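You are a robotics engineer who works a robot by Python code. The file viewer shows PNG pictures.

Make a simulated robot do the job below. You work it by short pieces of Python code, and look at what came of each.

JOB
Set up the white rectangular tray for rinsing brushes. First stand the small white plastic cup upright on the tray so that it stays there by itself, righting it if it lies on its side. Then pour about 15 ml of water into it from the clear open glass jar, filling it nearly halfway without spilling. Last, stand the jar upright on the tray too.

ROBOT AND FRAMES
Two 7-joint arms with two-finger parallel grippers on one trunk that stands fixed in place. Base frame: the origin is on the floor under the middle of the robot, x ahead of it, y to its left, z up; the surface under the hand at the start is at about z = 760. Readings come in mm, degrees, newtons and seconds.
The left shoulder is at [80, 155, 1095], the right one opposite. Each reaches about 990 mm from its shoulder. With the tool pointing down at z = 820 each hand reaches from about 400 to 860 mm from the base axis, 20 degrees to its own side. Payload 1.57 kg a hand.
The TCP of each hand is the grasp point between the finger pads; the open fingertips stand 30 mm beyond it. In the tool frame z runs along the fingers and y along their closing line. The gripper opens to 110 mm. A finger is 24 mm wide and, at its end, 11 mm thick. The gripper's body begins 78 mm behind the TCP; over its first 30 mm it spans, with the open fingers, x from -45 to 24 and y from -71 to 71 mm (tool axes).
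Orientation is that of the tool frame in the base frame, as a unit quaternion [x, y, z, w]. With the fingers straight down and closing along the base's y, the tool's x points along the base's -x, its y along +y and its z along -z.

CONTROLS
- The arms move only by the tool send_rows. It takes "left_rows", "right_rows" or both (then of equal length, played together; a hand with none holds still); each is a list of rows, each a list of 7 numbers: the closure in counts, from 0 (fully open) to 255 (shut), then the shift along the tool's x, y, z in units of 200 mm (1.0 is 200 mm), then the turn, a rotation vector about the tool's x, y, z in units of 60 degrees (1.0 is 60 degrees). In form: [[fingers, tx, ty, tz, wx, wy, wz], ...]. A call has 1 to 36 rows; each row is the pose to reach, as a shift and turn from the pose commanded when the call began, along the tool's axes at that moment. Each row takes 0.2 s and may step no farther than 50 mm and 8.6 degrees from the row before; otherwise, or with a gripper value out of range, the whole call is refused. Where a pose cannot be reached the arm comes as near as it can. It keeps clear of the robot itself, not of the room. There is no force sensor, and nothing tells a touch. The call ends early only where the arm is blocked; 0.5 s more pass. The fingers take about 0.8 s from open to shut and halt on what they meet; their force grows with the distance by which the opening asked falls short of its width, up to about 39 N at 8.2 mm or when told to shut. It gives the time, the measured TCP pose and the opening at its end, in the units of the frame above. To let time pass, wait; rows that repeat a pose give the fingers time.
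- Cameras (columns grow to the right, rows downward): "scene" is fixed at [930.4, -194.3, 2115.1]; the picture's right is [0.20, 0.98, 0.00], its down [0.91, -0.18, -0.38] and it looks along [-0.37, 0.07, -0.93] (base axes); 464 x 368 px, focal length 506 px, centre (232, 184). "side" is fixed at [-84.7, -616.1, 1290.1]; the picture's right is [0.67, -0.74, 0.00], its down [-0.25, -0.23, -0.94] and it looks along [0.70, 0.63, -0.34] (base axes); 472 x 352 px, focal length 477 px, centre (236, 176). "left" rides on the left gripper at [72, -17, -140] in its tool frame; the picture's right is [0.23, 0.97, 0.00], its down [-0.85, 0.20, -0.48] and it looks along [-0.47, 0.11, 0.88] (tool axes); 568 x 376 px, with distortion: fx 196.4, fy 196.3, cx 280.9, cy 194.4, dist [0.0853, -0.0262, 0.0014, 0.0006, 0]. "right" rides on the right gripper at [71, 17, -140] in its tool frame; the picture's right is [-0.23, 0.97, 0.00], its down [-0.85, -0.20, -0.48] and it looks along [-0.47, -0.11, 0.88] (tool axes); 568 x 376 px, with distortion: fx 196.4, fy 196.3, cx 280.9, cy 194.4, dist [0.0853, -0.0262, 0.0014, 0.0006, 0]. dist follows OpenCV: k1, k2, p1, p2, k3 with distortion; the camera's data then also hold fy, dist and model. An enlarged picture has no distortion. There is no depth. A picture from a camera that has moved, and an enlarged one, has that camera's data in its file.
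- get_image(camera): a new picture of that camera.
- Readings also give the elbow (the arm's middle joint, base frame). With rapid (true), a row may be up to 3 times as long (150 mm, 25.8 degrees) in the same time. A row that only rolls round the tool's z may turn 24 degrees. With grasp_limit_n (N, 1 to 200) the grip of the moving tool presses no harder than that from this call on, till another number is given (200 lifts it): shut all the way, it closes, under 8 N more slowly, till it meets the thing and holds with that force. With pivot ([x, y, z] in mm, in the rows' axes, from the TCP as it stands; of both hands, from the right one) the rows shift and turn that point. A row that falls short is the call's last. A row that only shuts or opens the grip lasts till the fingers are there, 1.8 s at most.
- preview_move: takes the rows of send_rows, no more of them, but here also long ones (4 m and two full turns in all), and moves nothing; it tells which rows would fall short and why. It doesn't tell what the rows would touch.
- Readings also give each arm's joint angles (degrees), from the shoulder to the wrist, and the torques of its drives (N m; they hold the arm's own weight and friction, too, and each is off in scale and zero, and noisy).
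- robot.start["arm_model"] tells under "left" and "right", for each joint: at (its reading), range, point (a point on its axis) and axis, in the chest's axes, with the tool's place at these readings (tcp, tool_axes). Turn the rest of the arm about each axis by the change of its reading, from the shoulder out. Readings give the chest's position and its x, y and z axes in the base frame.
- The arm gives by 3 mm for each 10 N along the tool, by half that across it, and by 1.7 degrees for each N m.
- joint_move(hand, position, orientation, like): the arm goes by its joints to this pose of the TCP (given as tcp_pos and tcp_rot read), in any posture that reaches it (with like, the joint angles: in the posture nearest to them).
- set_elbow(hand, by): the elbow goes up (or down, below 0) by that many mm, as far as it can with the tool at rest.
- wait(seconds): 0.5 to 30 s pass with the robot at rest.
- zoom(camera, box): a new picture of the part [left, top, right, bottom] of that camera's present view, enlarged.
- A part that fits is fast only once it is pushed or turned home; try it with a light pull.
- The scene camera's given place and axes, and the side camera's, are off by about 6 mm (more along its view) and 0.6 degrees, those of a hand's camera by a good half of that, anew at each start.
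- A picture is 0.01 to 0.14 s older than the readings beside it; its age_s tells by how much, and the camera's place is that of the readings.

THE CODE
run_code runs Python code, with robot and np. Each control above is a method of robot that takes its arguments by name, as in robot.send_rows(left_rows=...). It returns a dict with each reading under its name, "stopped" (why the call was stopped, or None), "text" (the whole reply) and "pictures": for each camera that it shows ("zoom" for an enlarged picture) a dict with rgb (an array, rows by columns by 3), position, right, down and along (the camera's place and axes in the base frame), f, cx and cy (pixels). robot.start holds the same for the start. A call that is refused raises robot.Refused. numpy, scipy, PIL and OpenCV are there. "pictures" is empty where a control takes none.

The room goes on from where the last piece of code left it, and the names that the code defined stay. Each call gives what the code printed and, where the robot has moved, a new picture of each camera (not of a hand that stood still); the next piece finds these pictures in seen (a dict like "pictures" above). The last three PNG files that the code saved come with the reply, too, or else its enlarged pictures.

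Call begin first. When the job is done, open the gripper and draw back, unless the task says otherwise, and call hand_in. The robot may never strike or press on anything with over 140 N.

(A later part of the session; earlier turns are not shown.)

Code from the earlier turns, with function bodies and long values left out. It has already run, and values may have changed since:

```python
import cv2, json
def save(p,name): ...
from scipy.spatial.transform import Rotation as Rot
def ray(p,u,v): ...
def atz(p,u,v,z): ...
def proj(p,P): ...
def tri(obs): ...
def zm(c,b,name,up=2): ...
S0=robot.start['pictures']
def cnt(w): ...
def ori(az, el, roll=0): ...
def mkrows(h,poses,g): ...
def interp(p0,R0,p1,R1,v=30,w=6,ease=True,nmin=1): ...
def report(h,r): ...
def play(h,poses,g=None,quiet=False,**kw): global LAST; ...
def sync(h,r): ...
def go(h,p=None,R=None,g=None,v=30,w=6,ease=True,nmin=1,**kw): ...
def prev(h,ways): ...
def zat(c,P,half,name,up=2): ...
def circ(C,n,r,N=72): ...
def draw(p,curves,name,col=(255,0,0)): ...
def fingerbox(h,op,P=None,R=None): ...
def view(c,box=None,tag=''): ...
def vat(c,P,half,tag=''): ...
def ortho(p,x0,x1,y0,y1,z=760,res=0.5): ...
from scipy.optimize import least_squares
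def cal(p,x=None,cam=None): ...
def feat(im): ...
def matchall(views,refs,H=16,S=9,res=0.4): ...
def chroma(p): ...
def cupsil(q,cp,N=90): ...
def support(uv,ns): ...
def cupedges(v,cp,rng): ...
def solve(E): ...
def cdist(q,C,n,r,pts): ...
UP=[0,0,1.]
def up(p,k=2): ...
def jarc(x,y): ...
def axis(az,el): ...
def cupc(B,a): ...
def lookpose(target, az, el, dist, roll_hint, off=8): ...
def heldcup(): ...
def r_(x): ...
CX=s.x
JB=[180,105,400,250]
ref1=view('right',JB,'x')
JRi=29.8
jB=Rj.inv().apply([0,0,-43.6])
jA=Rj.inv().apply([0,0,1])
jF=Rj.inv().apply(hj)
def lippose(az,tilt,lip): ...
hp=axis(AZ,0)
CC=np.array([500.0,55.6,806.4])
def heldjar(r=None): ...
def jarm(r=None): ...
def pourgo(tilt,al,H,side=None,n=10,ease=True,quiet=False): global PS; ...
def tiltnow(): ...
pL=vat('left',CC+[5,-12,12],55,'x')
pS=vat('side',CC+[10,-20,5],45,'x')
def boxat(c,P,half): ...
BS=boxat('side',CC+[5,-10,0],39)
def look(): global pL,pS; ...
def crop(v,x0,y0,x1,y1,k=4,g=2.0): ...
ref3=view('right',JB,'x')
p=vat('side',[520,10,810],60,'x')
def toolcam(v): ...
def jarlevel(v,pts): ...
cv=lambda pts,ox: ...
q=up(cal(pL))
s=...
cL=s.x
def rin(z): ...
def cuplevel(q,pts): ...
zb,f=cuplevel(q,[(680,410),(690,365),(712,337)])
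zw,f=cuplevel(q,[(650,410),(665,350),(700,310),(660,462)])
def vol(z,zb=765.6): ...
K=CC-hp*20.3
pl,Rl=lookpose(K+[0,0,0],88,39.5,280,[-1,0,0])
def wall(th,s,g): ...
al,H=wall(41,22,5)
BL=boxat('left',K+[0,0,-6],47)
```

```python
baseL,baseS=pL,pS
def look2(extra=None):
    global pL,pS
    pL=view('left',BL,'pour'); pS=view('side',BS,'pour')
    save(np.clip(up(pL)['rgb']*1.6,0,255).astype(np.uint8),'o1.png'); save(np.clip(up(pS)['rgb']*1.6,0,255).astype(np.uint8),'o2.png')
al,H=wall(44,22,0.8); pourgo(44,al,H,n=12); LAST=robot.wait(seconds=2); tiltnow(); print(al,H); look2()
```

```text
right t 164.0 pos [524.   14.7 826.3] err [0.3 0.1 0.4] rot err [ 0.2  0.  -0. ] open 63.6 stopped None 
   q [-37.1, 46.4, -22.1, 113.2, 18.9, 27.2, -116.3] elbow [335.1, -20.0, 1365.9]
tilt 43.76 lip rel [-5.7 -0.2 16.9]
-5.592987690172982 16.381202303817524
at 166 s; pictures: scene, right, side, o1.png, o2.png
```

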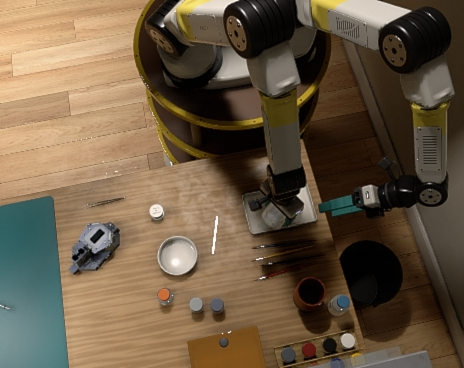

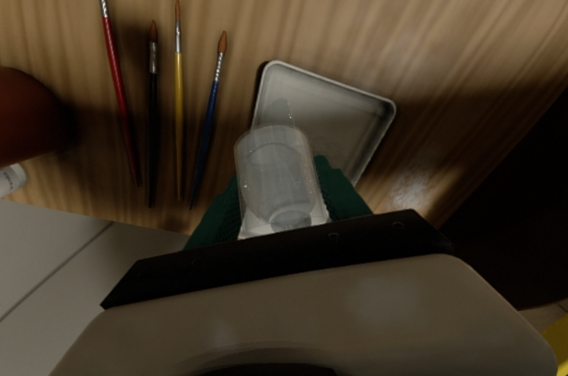

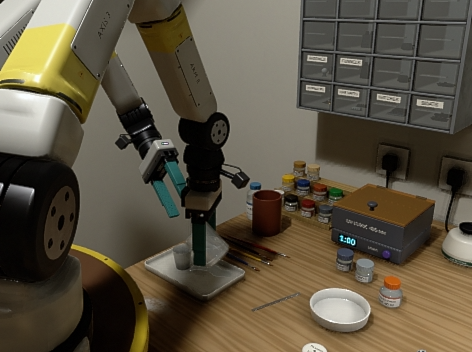

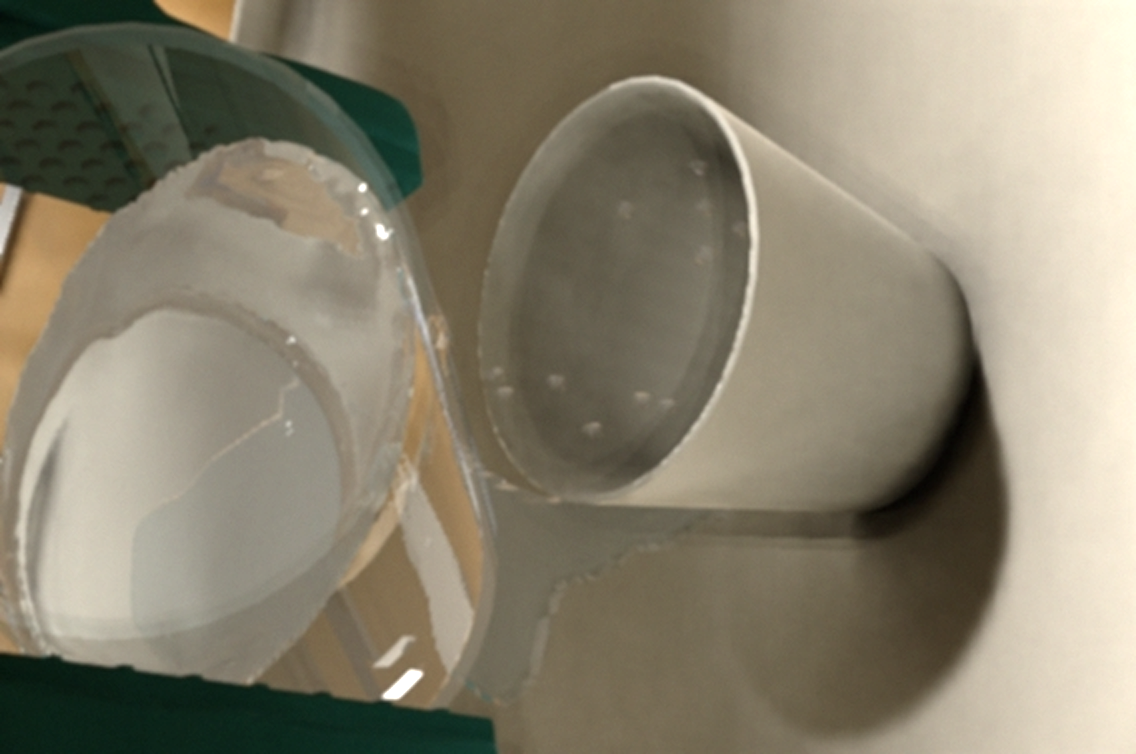

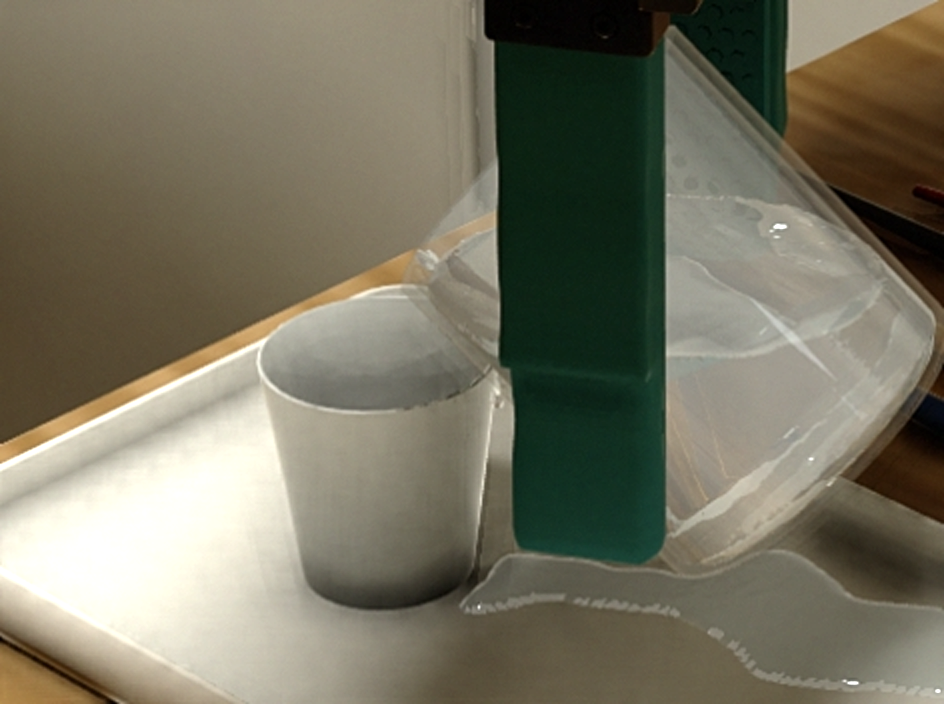

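```python
al,H=wall(45.6,22,-1.2); pourgo(45.6,al,H,n=10); LAST=robot.wait(seconds=2); tiltnow(); print(al,H); look2()
```

```text
right t 168.4 pos [522.4  17.2 826.1] err [-0.3  0.9  0.9] rot err [ 0.2  0.1 -0. ] open 63.6 stopped None 
   q [-39.3, 46.7, -23.6, 113.6, 18.3, 26.5, -114.5] elbow [329.6, -14.0, 1364.0]
tilt 45.36 lip rel [-2.8 -0.2 15.5]
-3.742005039462288 14.535226275734676
at 171 s; pictures: scene, side, o1.png, o2.png
```

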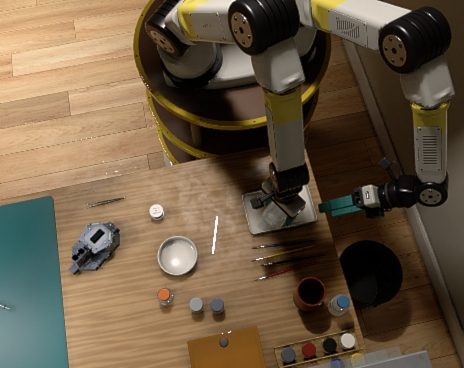

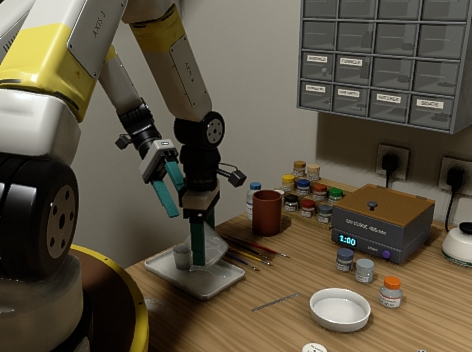

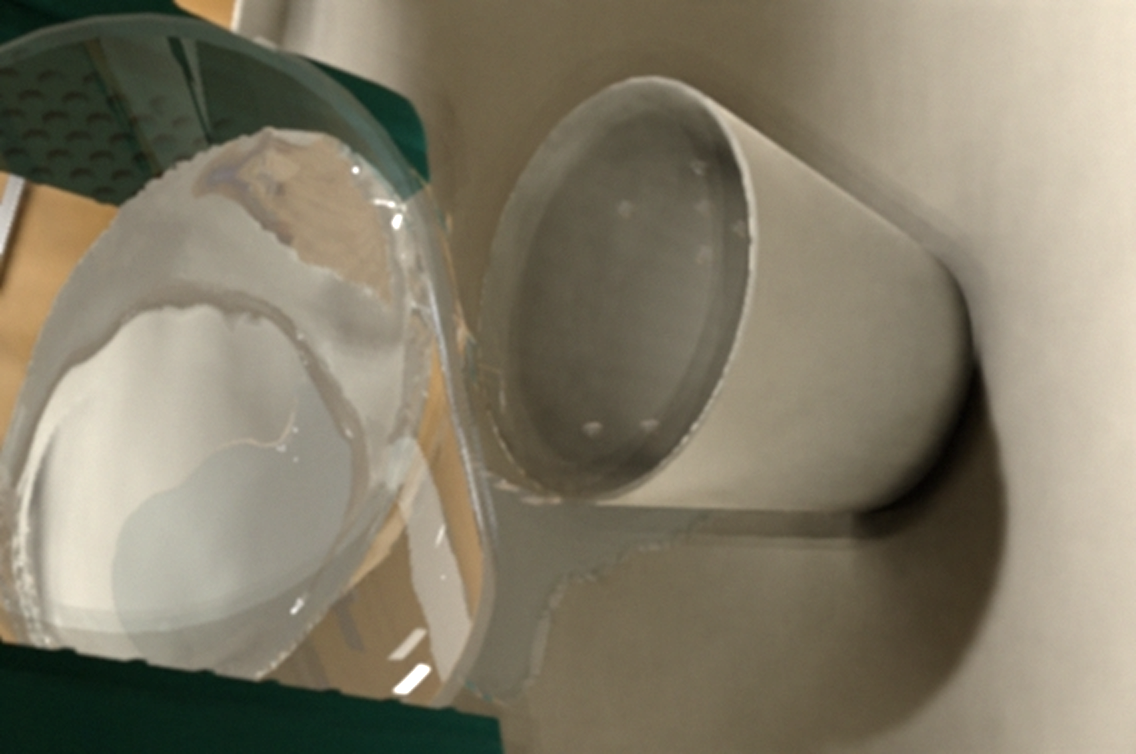

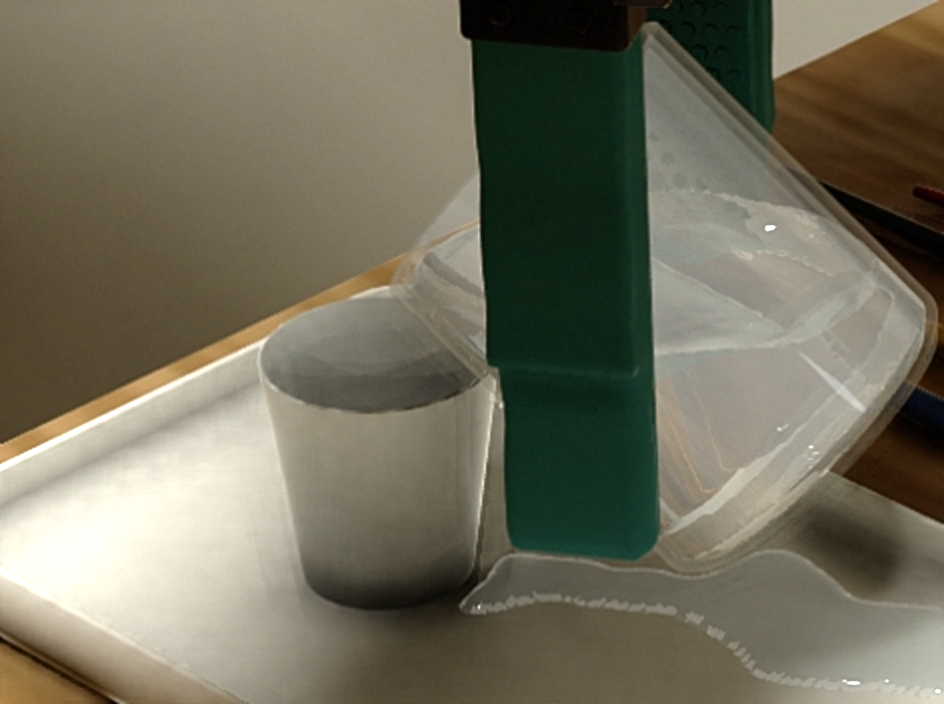

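```python
BP=boxat('side',[520,5,768],42)
P0_=view('side',BP,'pud')
al,H=wall(46.4,22,-1.9); pourgo(46.4,al,H,n=10); 
m1=view('left',BL,'pour')
LAST=robot.wait(seconds=2); tiltnow(); look2()
P1_=view('side',BP,'pud')
def br(im,g=1.8): return np.clip(im*g,0,255).astype(np.uint8)
save(br(np.hstack([up(P0_)['rgb'][150:600,150:900],up(P1_)['rgb'][150:600,150:900]])),'o3.png')
```

```text
right t 173.2 pos [521.7  18.1 825.6] err [-0.6  1.2  0.6] rot err [-0.2  0.2 -0. ] open 63.6 stopped None 
   q [-41.4, 47.4, -25.4, 113.7, 19.3, 26.4, -114.6] elbow [325.1, -2.4, 1360.7]
tilt 46.49 lip rel [-1.7 -0.2 14.4]
at 176 s; pictures: scene, side, o1.png, o2.png, o3.png
```

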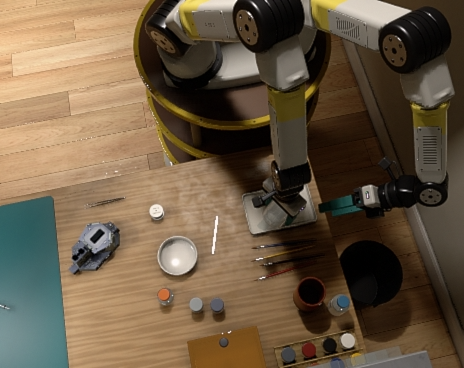

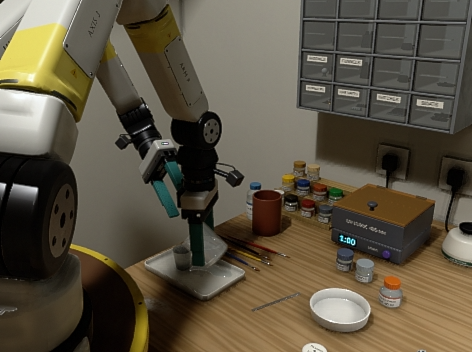

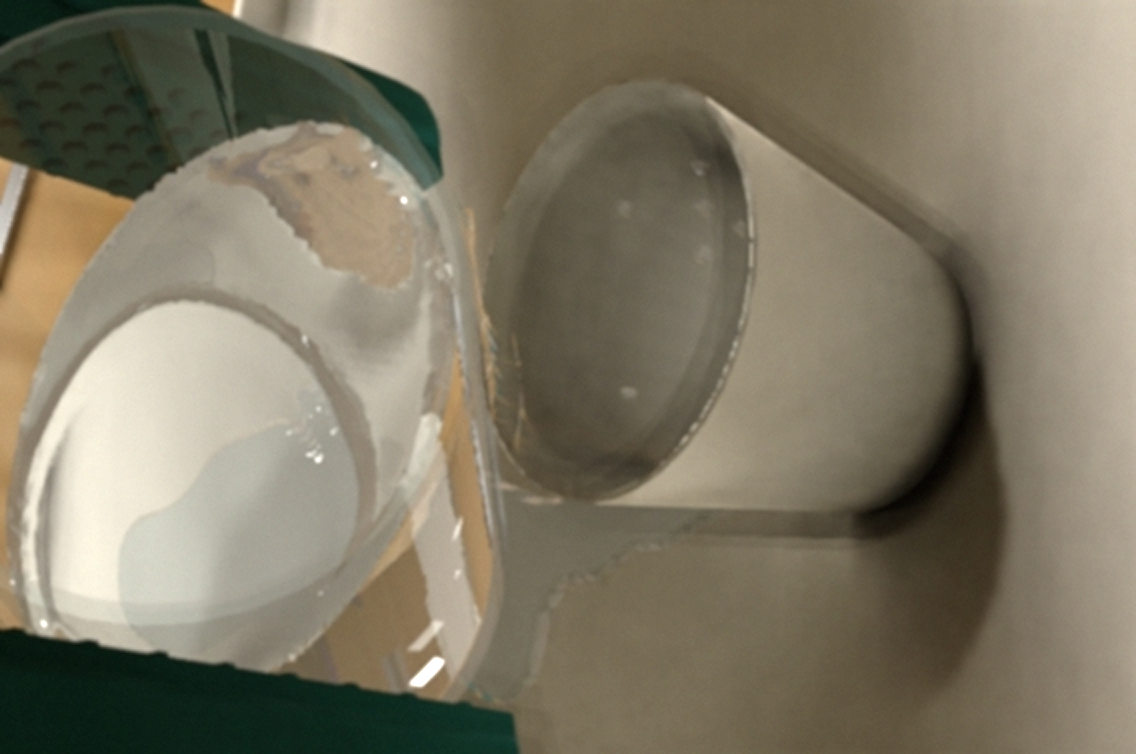

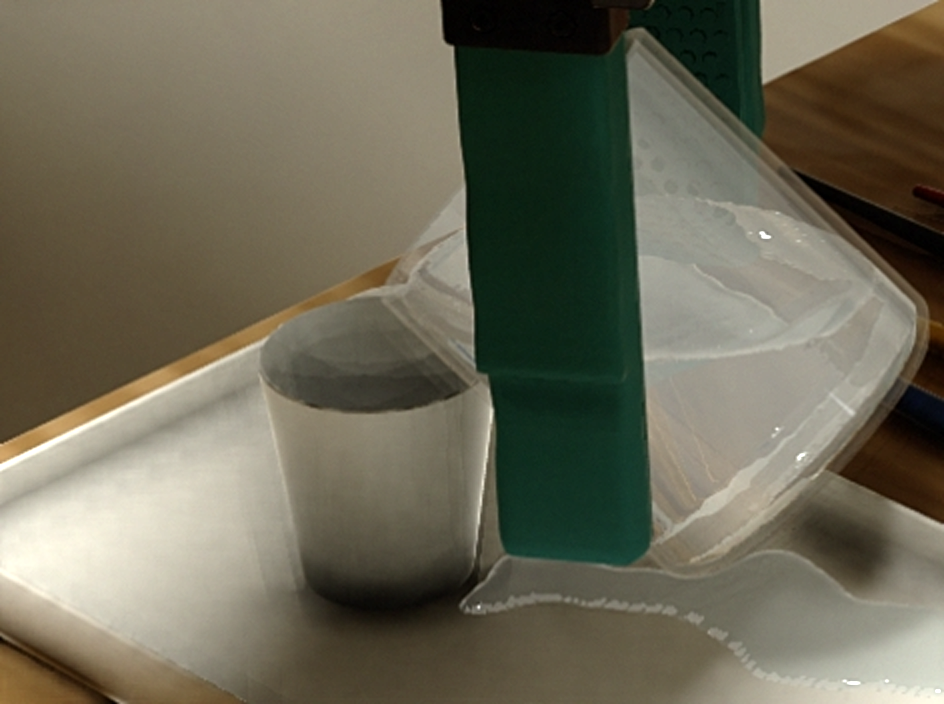

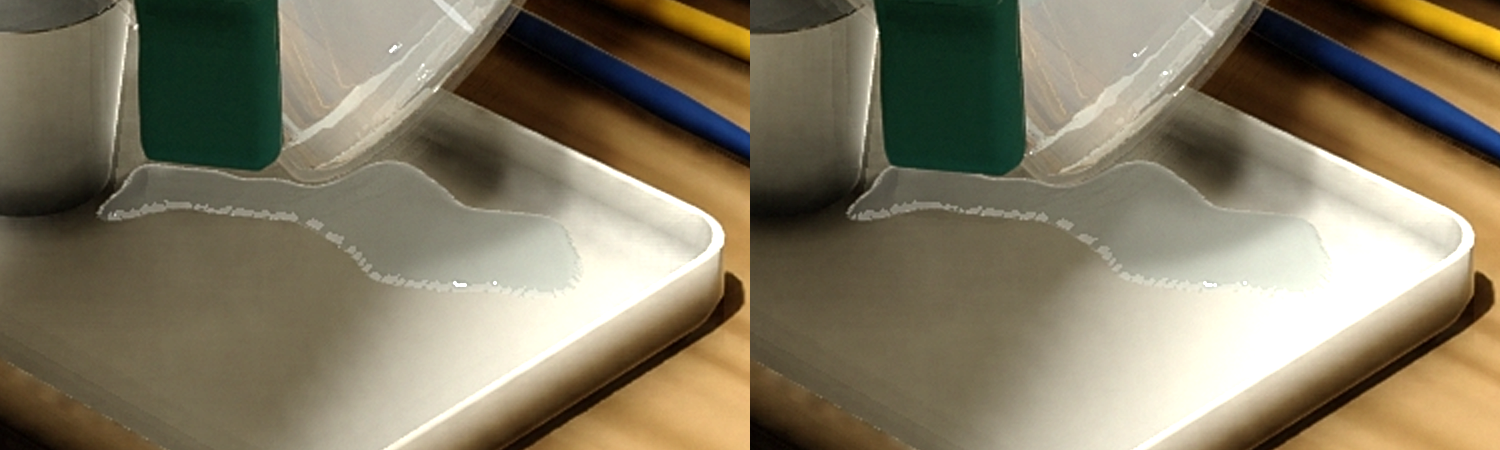

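```python
al,H=wall(42,22,-1.2); pourgo(42,al,H,n=8); LAST=robot.wait(seconds=4); tiltnow(); look2()
al,H=wall(38,22,6); pourgo(38,al,H,n=6); LAST=robot.wait(seconds=1)
pourgo(0,-38,70,n=22); LAST=robot.wait(seconds=3); tiltnow()
P2_=view('side',BP,'pud'); ref4=view('right',JB,'x')
save(br(np.hstack([up(P0_)['rgb'][150:600,150:900],up(P2_)['rgb'][150:600,150:900]]),1.5),'o2.png')
pl,Rl=lookpose([CX[0],CX[1],795],90,62,320,[-1,0,0]); go('left',pl,Rl,v=20); robot.wait(seconds=0.5)
pT=vat('left',CC+[0,0,-15],47,'x'); save(br(up(pT)['rgb'],1.3),'o1.png')
save(br(np.hstack([cv2.resize(v['rgb'][30:350,120:400],None,fx=2.5,fy=2.5,interpolation=cv2.INTER_CUBIC) for v in (ref3,ref4)]),1.7),'o3.png')
```

```text
right t 177.7 pos [524.1  15.3 824.1] err [0.8 0.  0.5] rot err [-0.  -0.1 -0. ] open 63.6 stopped None 
   q [-35.5, 46.4, -21.2, 113.1, 20.7, 27.5, -118.6] elbow [339.2, -28.7, 1361.5]
tilt 42.07 lip rel [-5.  -0.9 16. ]
right t 183.6 pos [527.6   9.6 825.7] err [ 0.9  0.2 -0.4] rot err [ 0.  -0.1  0.1] open 63.6 stopped None 
   q [-30.0, 45.5, -17.7, 112.1, 21.8, 29.7, -122.5] elbow [351.5, -53.2, 1362.1]
right t 189.4 pos [534.9  -4.6 849.4] err [-0.2  0.6 -0.2] rot err [-0.2  0.   0.2] open 63.6 stopped None 
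   q [1.0, 51.7, 0.2, 98.5, 33.9, 59.0, -144.8] elbow [412.4, -196.9, 1302.6]
tilt 0.13 lip rel [-37.3  -0.   69.9]
left t 194.1 pos [550.7 151.4 937.8] err [-0.4  0.5 -0.5] rot err [0.2 0.1 0.1] open 59.4 stopped None 
   q [-2.1, 34.4, -17.6, 104.6, 30.6, 59.2, -34.8] elbow [330.7, 205.8, 1392.0]
at 195 s; pictures: scene, right, left, side, o2.png, o1.png, o3.png
```

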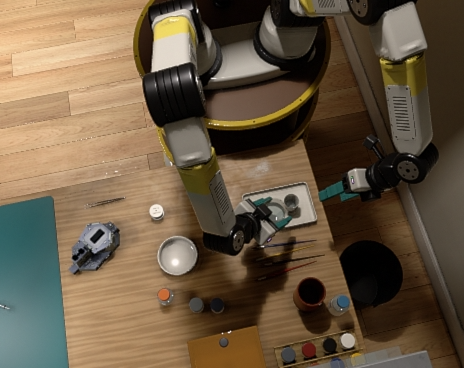

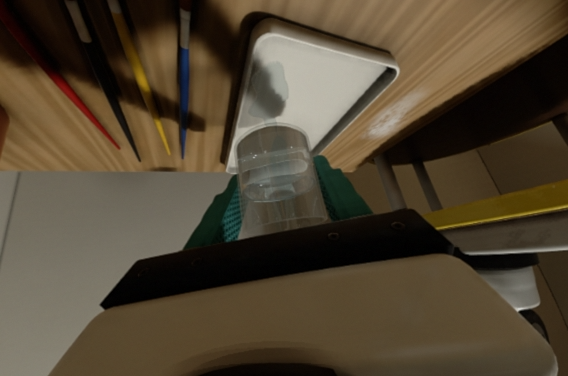

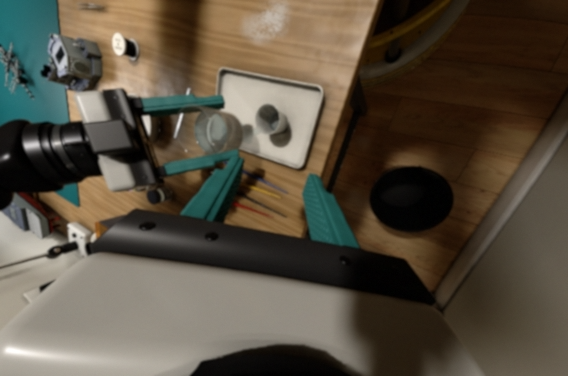

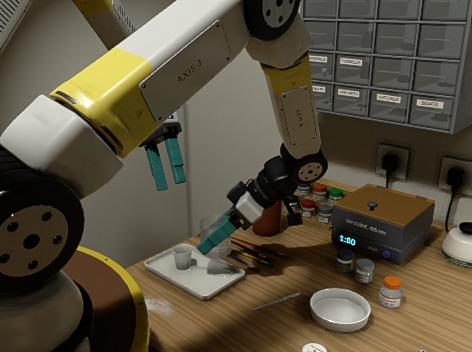

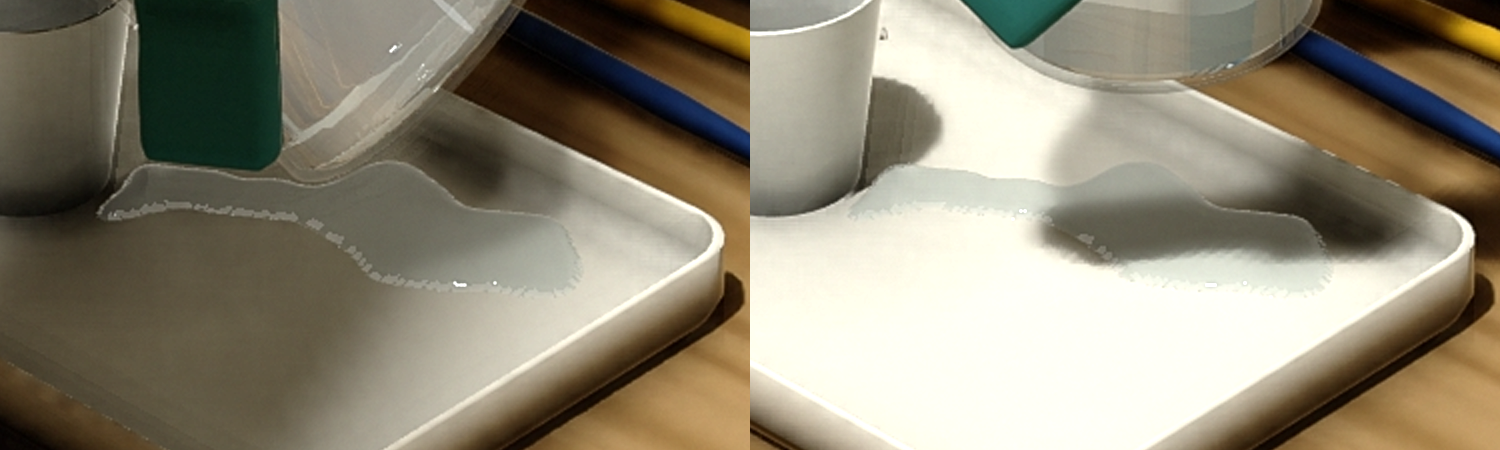

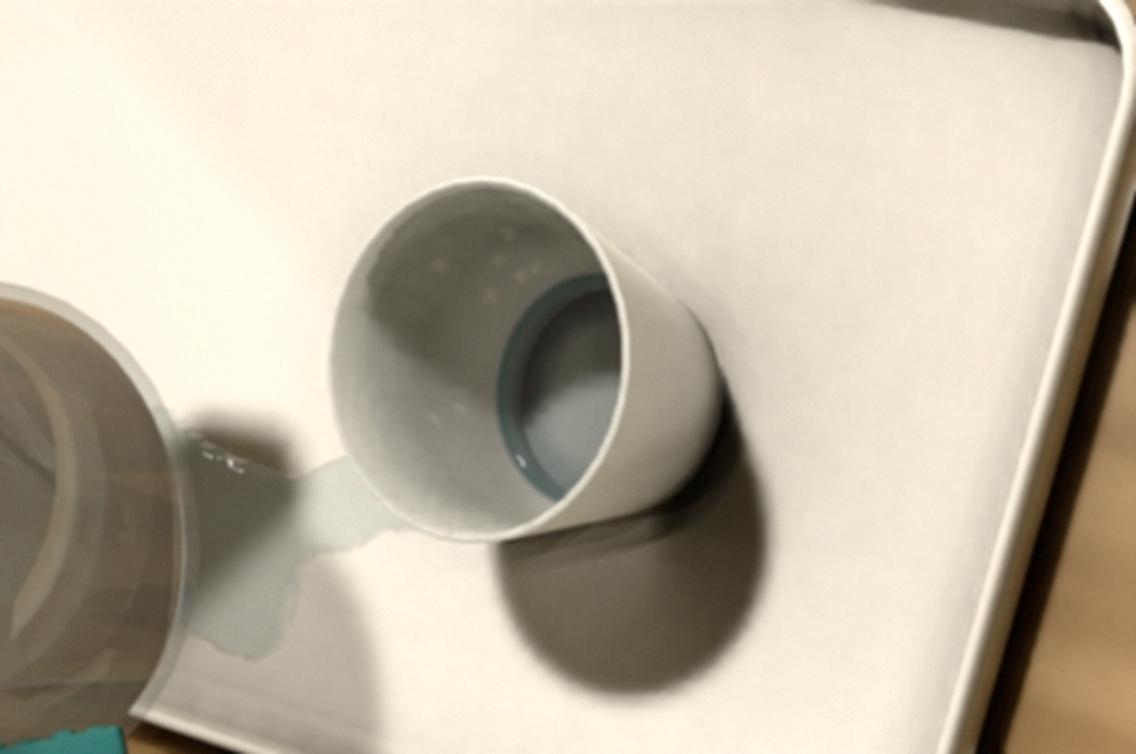

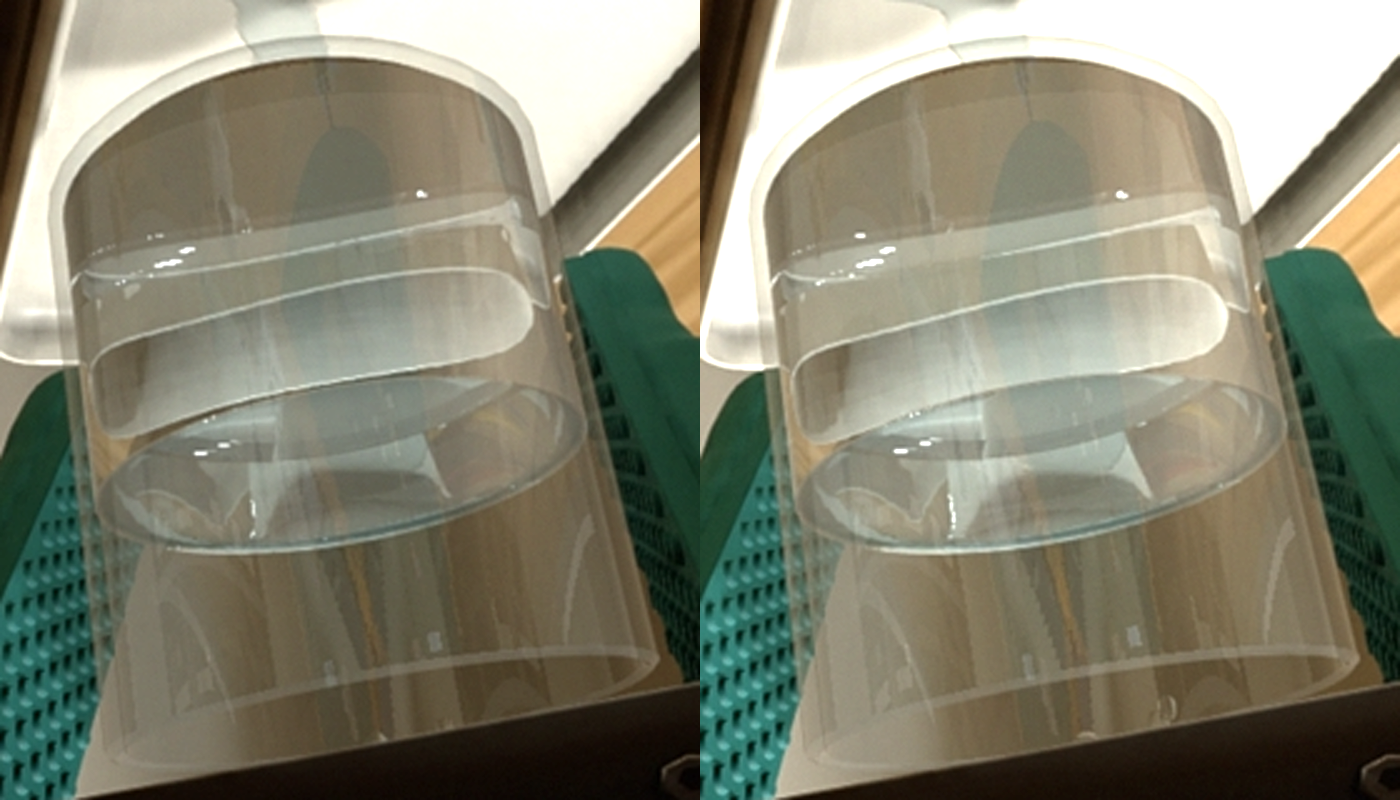

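```python
def level(v,rimpts,wpts):
    global cL
    q=up(cal(v))
    s=least_squares(lambda x:cdist(q,[x[0],x[1],x[2]],UP,20.8,rimpts),[CC[0],CC[1],806.4]); c=s.x
    s2=least_squares(lambda x:cdist(q,[c[0],c[1],c[2]-x[0]],UP,19.8-0.15*x[0],wpts),[25]); d=s2.x[0]
    print('rim',c,np.abs(s.fun).max().round(2),'depth below rim %.1f'%d,np.abs(s2.fun).max().round(2),'ml %.1f'%vol(806.4-d)); return d
cL=np.array([500,56,20.8])
level(pT,[(328,365),(630,340),(485,176),(475,543),(372,235),(580,215),(585,483),(365,482)],[(497,395),(515,325),(560,283),(600,272),(515,465),(550,497)])
```

```text
rim [500.2  56.  806.7] 0.24 depth below rim 33.2 0.25 ml 4.9
at 195 s; pictures: none, as the robot has not moved
```

```python
plG,RlG=lookpose(K+[0,0,0],88,41,280,[-1,0,0]); go('left',plG,RlG,v=20)
pourgo(33,-13,35,n=20,quiet=True)
al,H=wall(42,22,2); pourgo(42,al,H,n=14,quiet=True)
al,H=wall(45.6,22,-1.2); pourgo(45.6,al,H,n=10,quiet=True); LAST=robot.wait(seconds=1)
BL=boxat('left',K+[0,0,-6],47); m0=view('left',BL,'pour')
al,H=wall(47.2,22,-1.9); pourgo(47.2,al,H,n=20,ease=False); m1=view('left',BL,'pour')
LAST=robot.wait(seconds=1.5); tiltnow(); look2()
P1_=view('side',BP,'pud')
save(br(np.vstack([np.hstack([up(P0_)['rgb'][150:600,150:900],up(P1_)['rgb'][150:600,150:900]]),np.hstack([up(m0)['rgb'][100:600,150:900],up(m1)['rgb'][100:600,150:900]])])),'o3.png')
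```

```text
left t 196.3 pos [565.4 149.4 878.5] err [-0.   2.2 -0.3] rot err [-0.1 -0.   0.1] open 59.4 stopped None 
   q [13.4, 48.5, -8.3, 96.3, 42.0, 69.0, -51.2] elbow [391.4, 269.4, 1311.4]
right t 212.3 pos [522.7  19.6 826. ] err [0.5 2.5 0.6] rot err [0.2 0.1 0.1] open 63.6 stopped None 
   q [-41.2, 47.2, -24.7, 113.7, 17.1, 26.1, -112.4] elbow [327.2, -2.3, 1364.0]
tilt 46.95 lip rel [-1.  -1.7 14.3]
at 214 s; pictures: scene, right, left, side, o1.png, o2.png, o3.png
```

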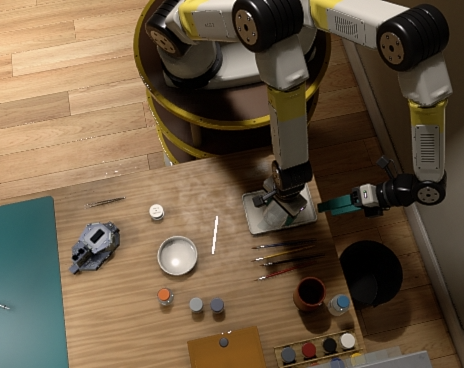

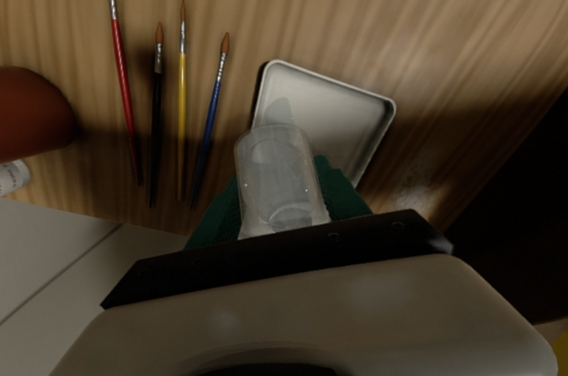

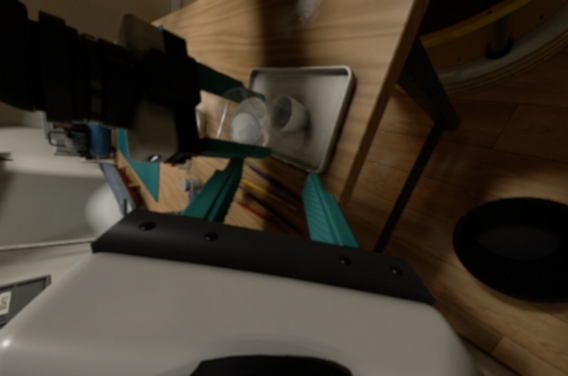

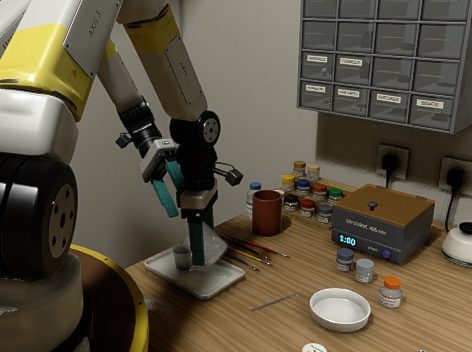

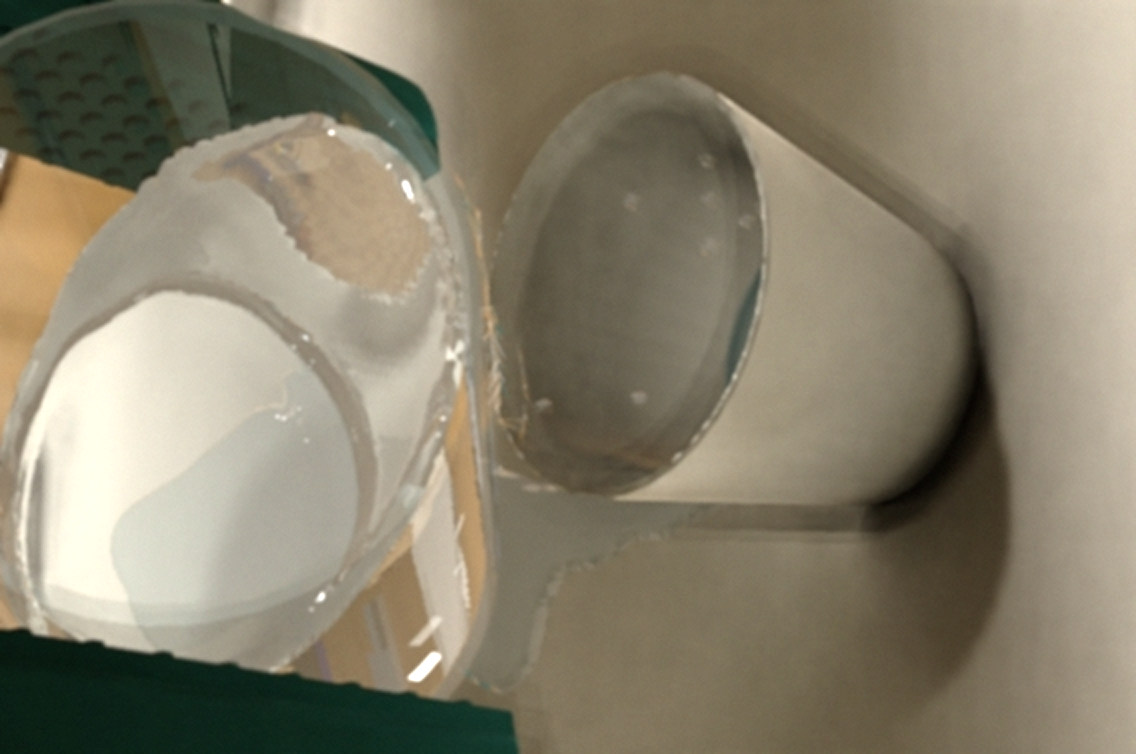

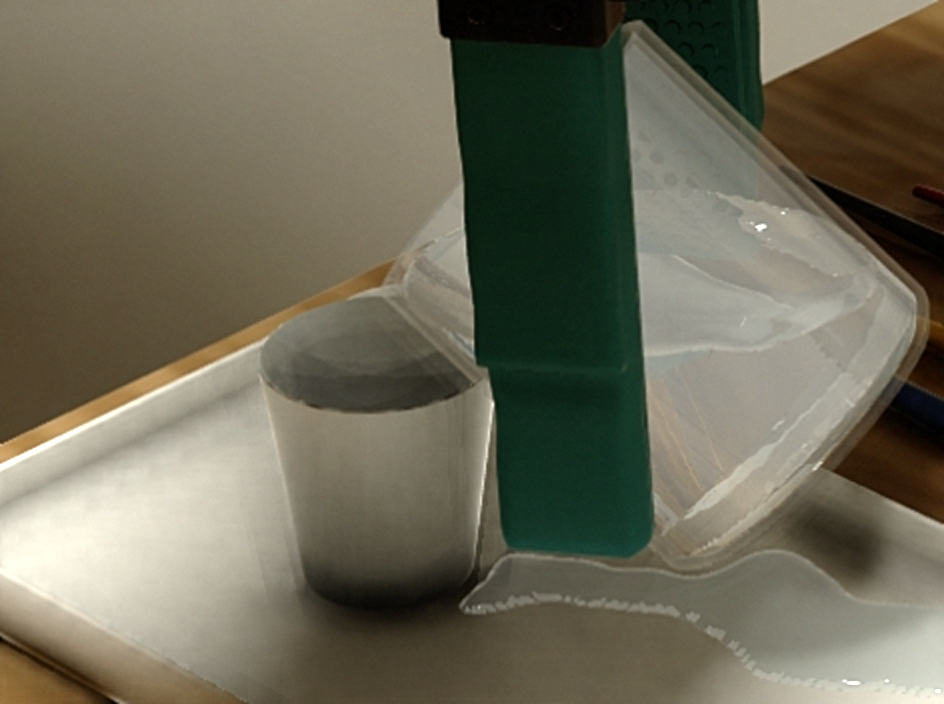

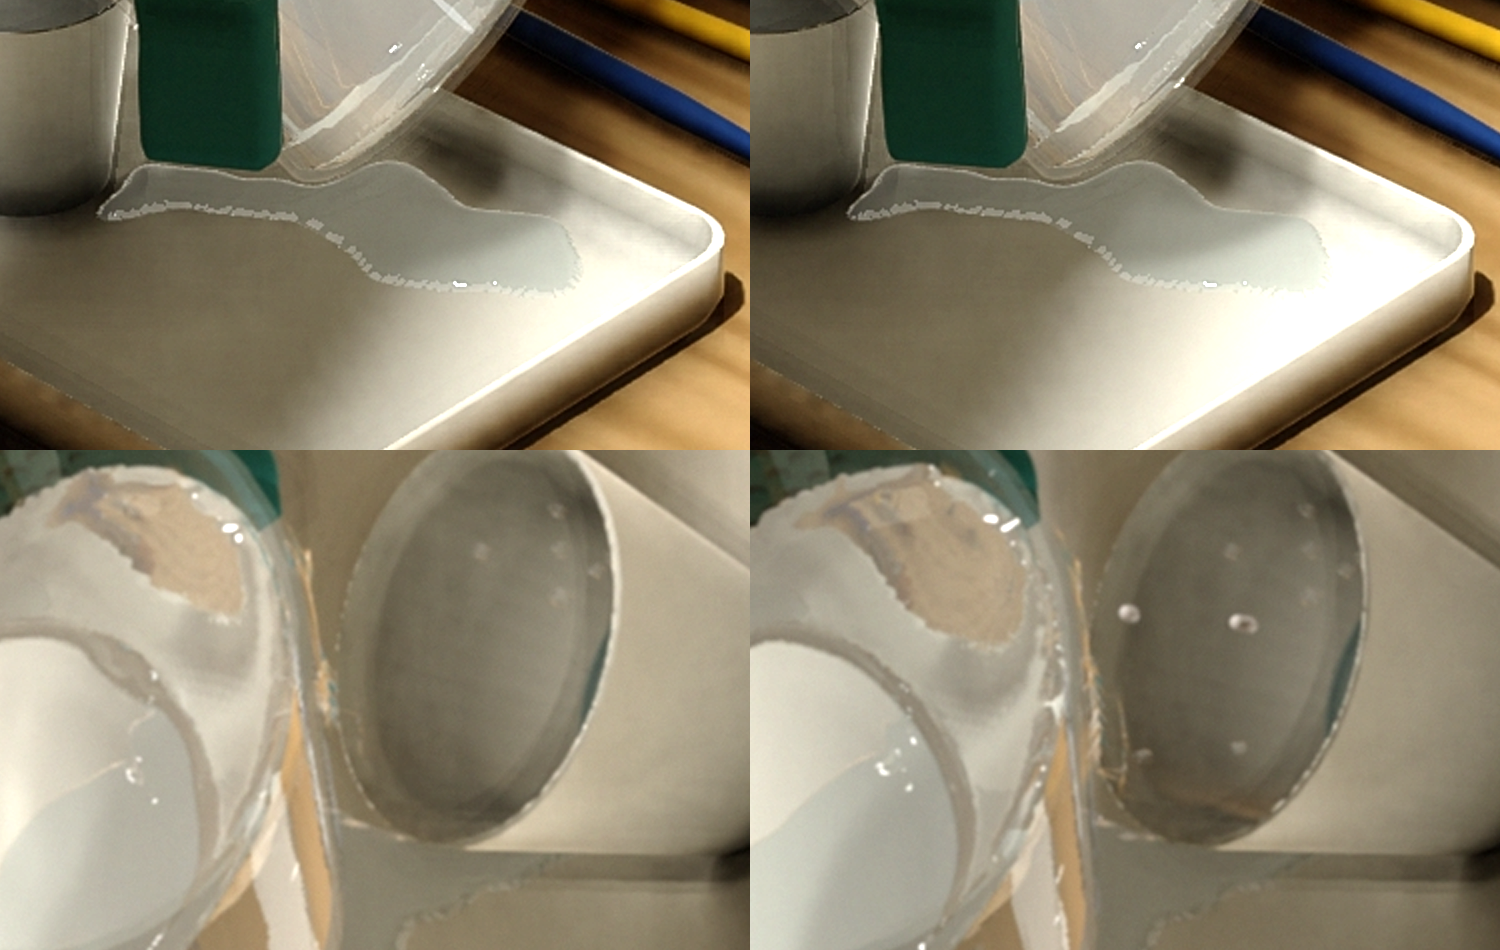

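```python
al,H=wall(48.0,22,-1.7); pourgo(48.0,al,H,n=15,ease=False); m1=view('left',BL,'pour'); tiltnow()
LAST=robot.wait(seconds=2); m2=view('left',BL,'pour')
al,H=wall(43,22,-1.2); pourgo(43,al,H,n=8); LAST=robot.wait(seconds=3); tiltnow(); look2()
P1_=view('side',BP,'pud')
save(br(np.vstack([np.hstack([up(P0_)['rgb'][150:600,150:900],up(P1_)['rgb'][150:600,150:900]]),np.hstack([up(m1)['rgb'][100:600,150:900],up(m2)['rgb'][100:600,150:900]])])),'o3.png')
```

```text
right t 217.8 pos [522.9  18.4 825.1] err [ 0.8  1.1 -0.8] rot err [-0.2 -0.2 -0. ] open 63.6 stopped None 
   q [-42.8, 47.6, -25.9, 113.9, 16.5, 25.8, -111.1] elbow [319.0, 5.4, 1364.3]
tilt 48.28 lip rel [-2.2 -1.2 12.5]
right t 223.5 pos [524.8  15.2 824.9] err [ 1.7 -0.4  0.9] rot err [-0.3 -0.2  0.1] open 63.6 stopped None 
   q [-36.5, 46.5, -21.6, 113.2, 19.0, 27.1, -116.5] elbow [336.2, -23.1, 1360.7]
tilt 43.41 lip rel [-5.5 -1.1 15.7]
at 227 s; pictures: scene, right, side, o1.png, o2.png, o3.png
```

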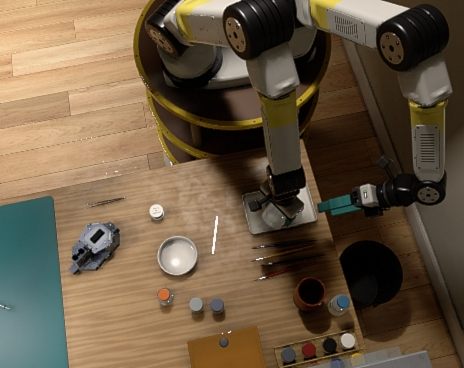

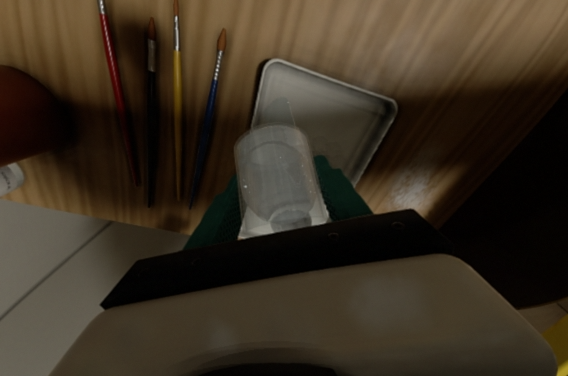

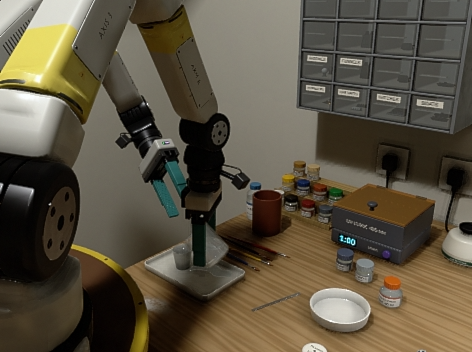

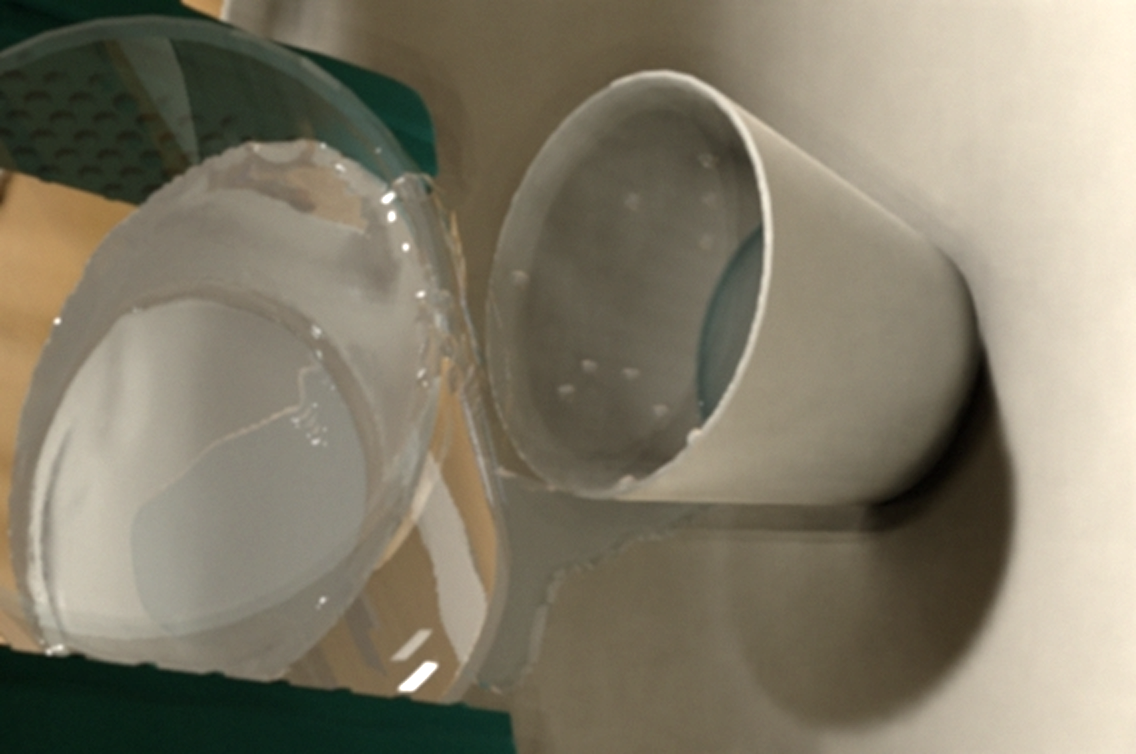

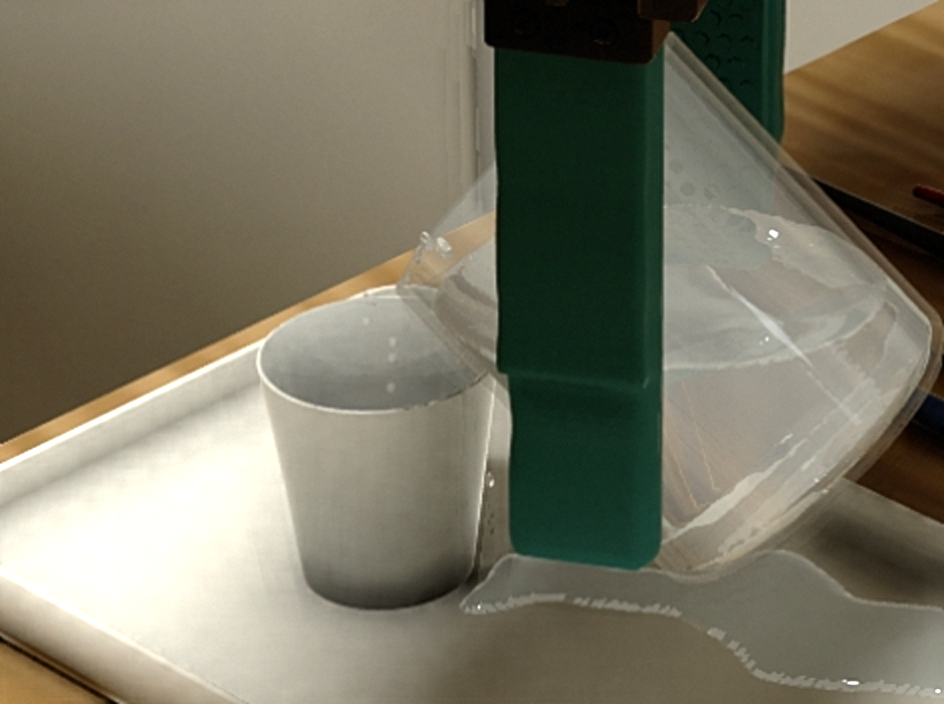

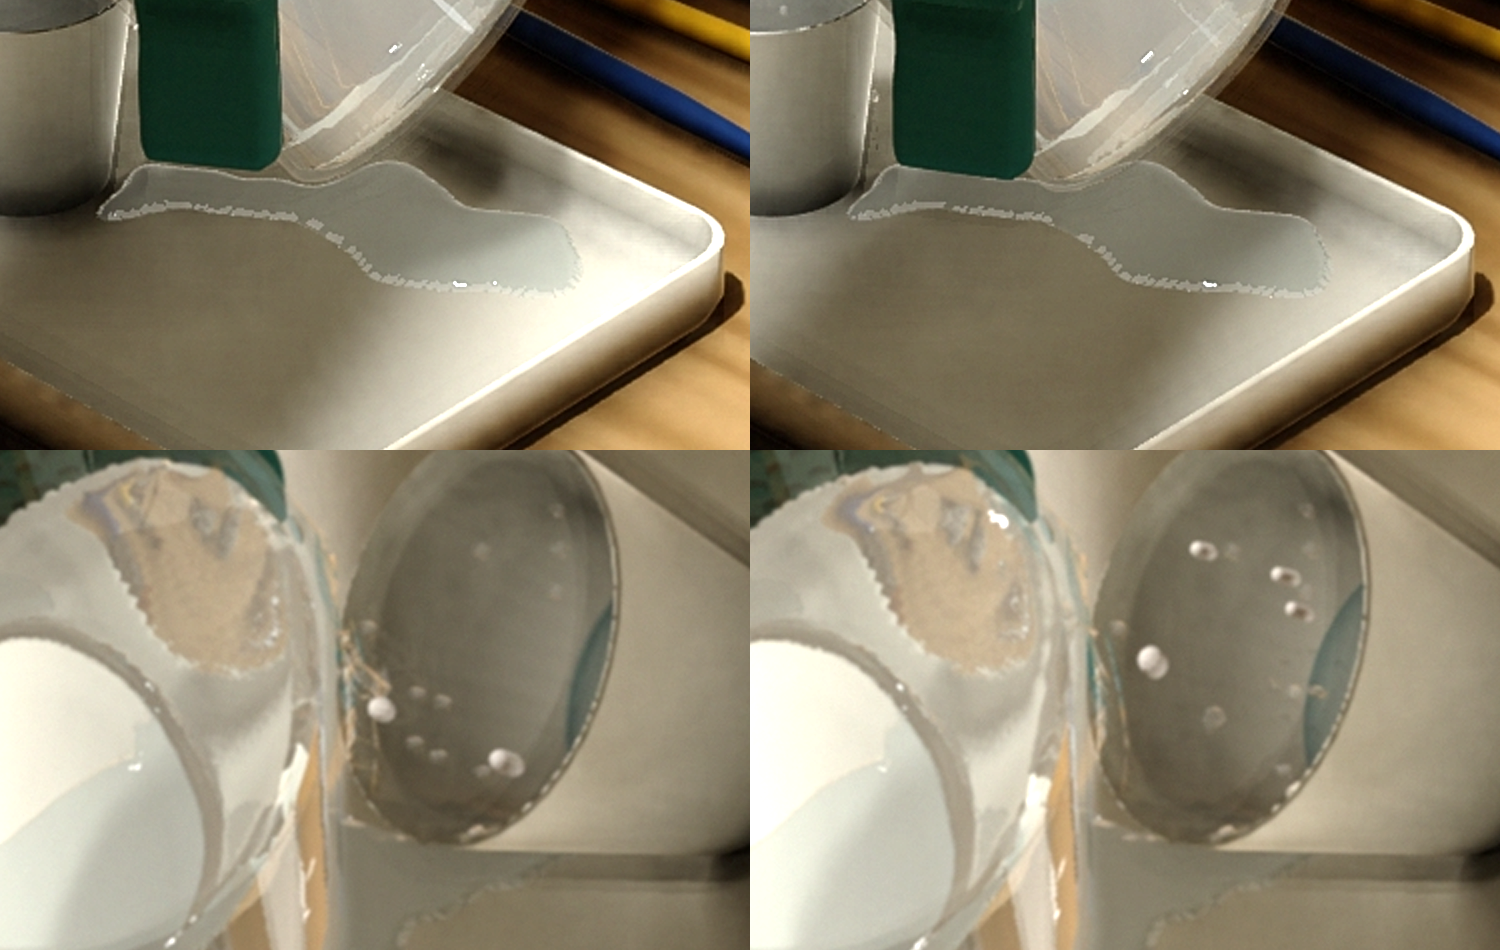

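```python
level(pL,[(487,340),(774,240),(660,69),(600,498),(535,170),(735,105),(720,410),(520,455)],[(696,370),(708,305),(735,255),(760,229),(703,418)])
al,H=wall(39,22,6); pourgo(39,al,H,n=6,quiet=True); LAST=robot.wait(seconds=1)
pourgo(0,-38,70,n=22); LAST=robot.wait(seconds=3); tiltnow()
ref5=view('right',JB,'x')
pl,Rl=lookpose([CX[0],CX[1],795],90,62,320,[-1,0,0]); go('left',pl,Rl,v=20); robot.wait(seconds=0.5)
pT=vat('left',CC+[0,0,-15],47,'x'); save(br(up(pT)['rgb'],1.3),'o1.png')
save(br(np.hstack([cv2.resize(v['rgb'][30:350,120:400],None,fx=2.5,fy=2.5,interpolation=cv2.INTER_CUBIC) for v in (ref3,ref5)]),1.7),'o3.png')
```

```text
rim [500.8  56.9 807.2] 0.63 depth below rim 28.2 0.3 ml 8.5
right t 234.2 pos [534.6  -4.5 849.5] err [-0.5  0.7 -0.1] rot err [ 0.1 -0.1  0.2] open 63.6 stopped None 
   q [2.1, 51.7, 1.3, 98.7, 33.5, 58.7, -144.7] elbow [411.8, -198.1, 1305.5]
tilt 0.16 lip rel [-37.2   0.2  70.1]
left t 238.8 pos [550.6 152.4 936.7] err [-0.5  1.5 -1.6] rot err [0.3 0.1 0.1] open 59.4 stopped None 
   q [-1.3, 34.5, -16.7, 104.4, 30.1, 59.0, -34.4] elbow [335.1, 208.0, 1394.5]
at 239 s; pictures: scene, right, left, side, o1.png, o3.png
```

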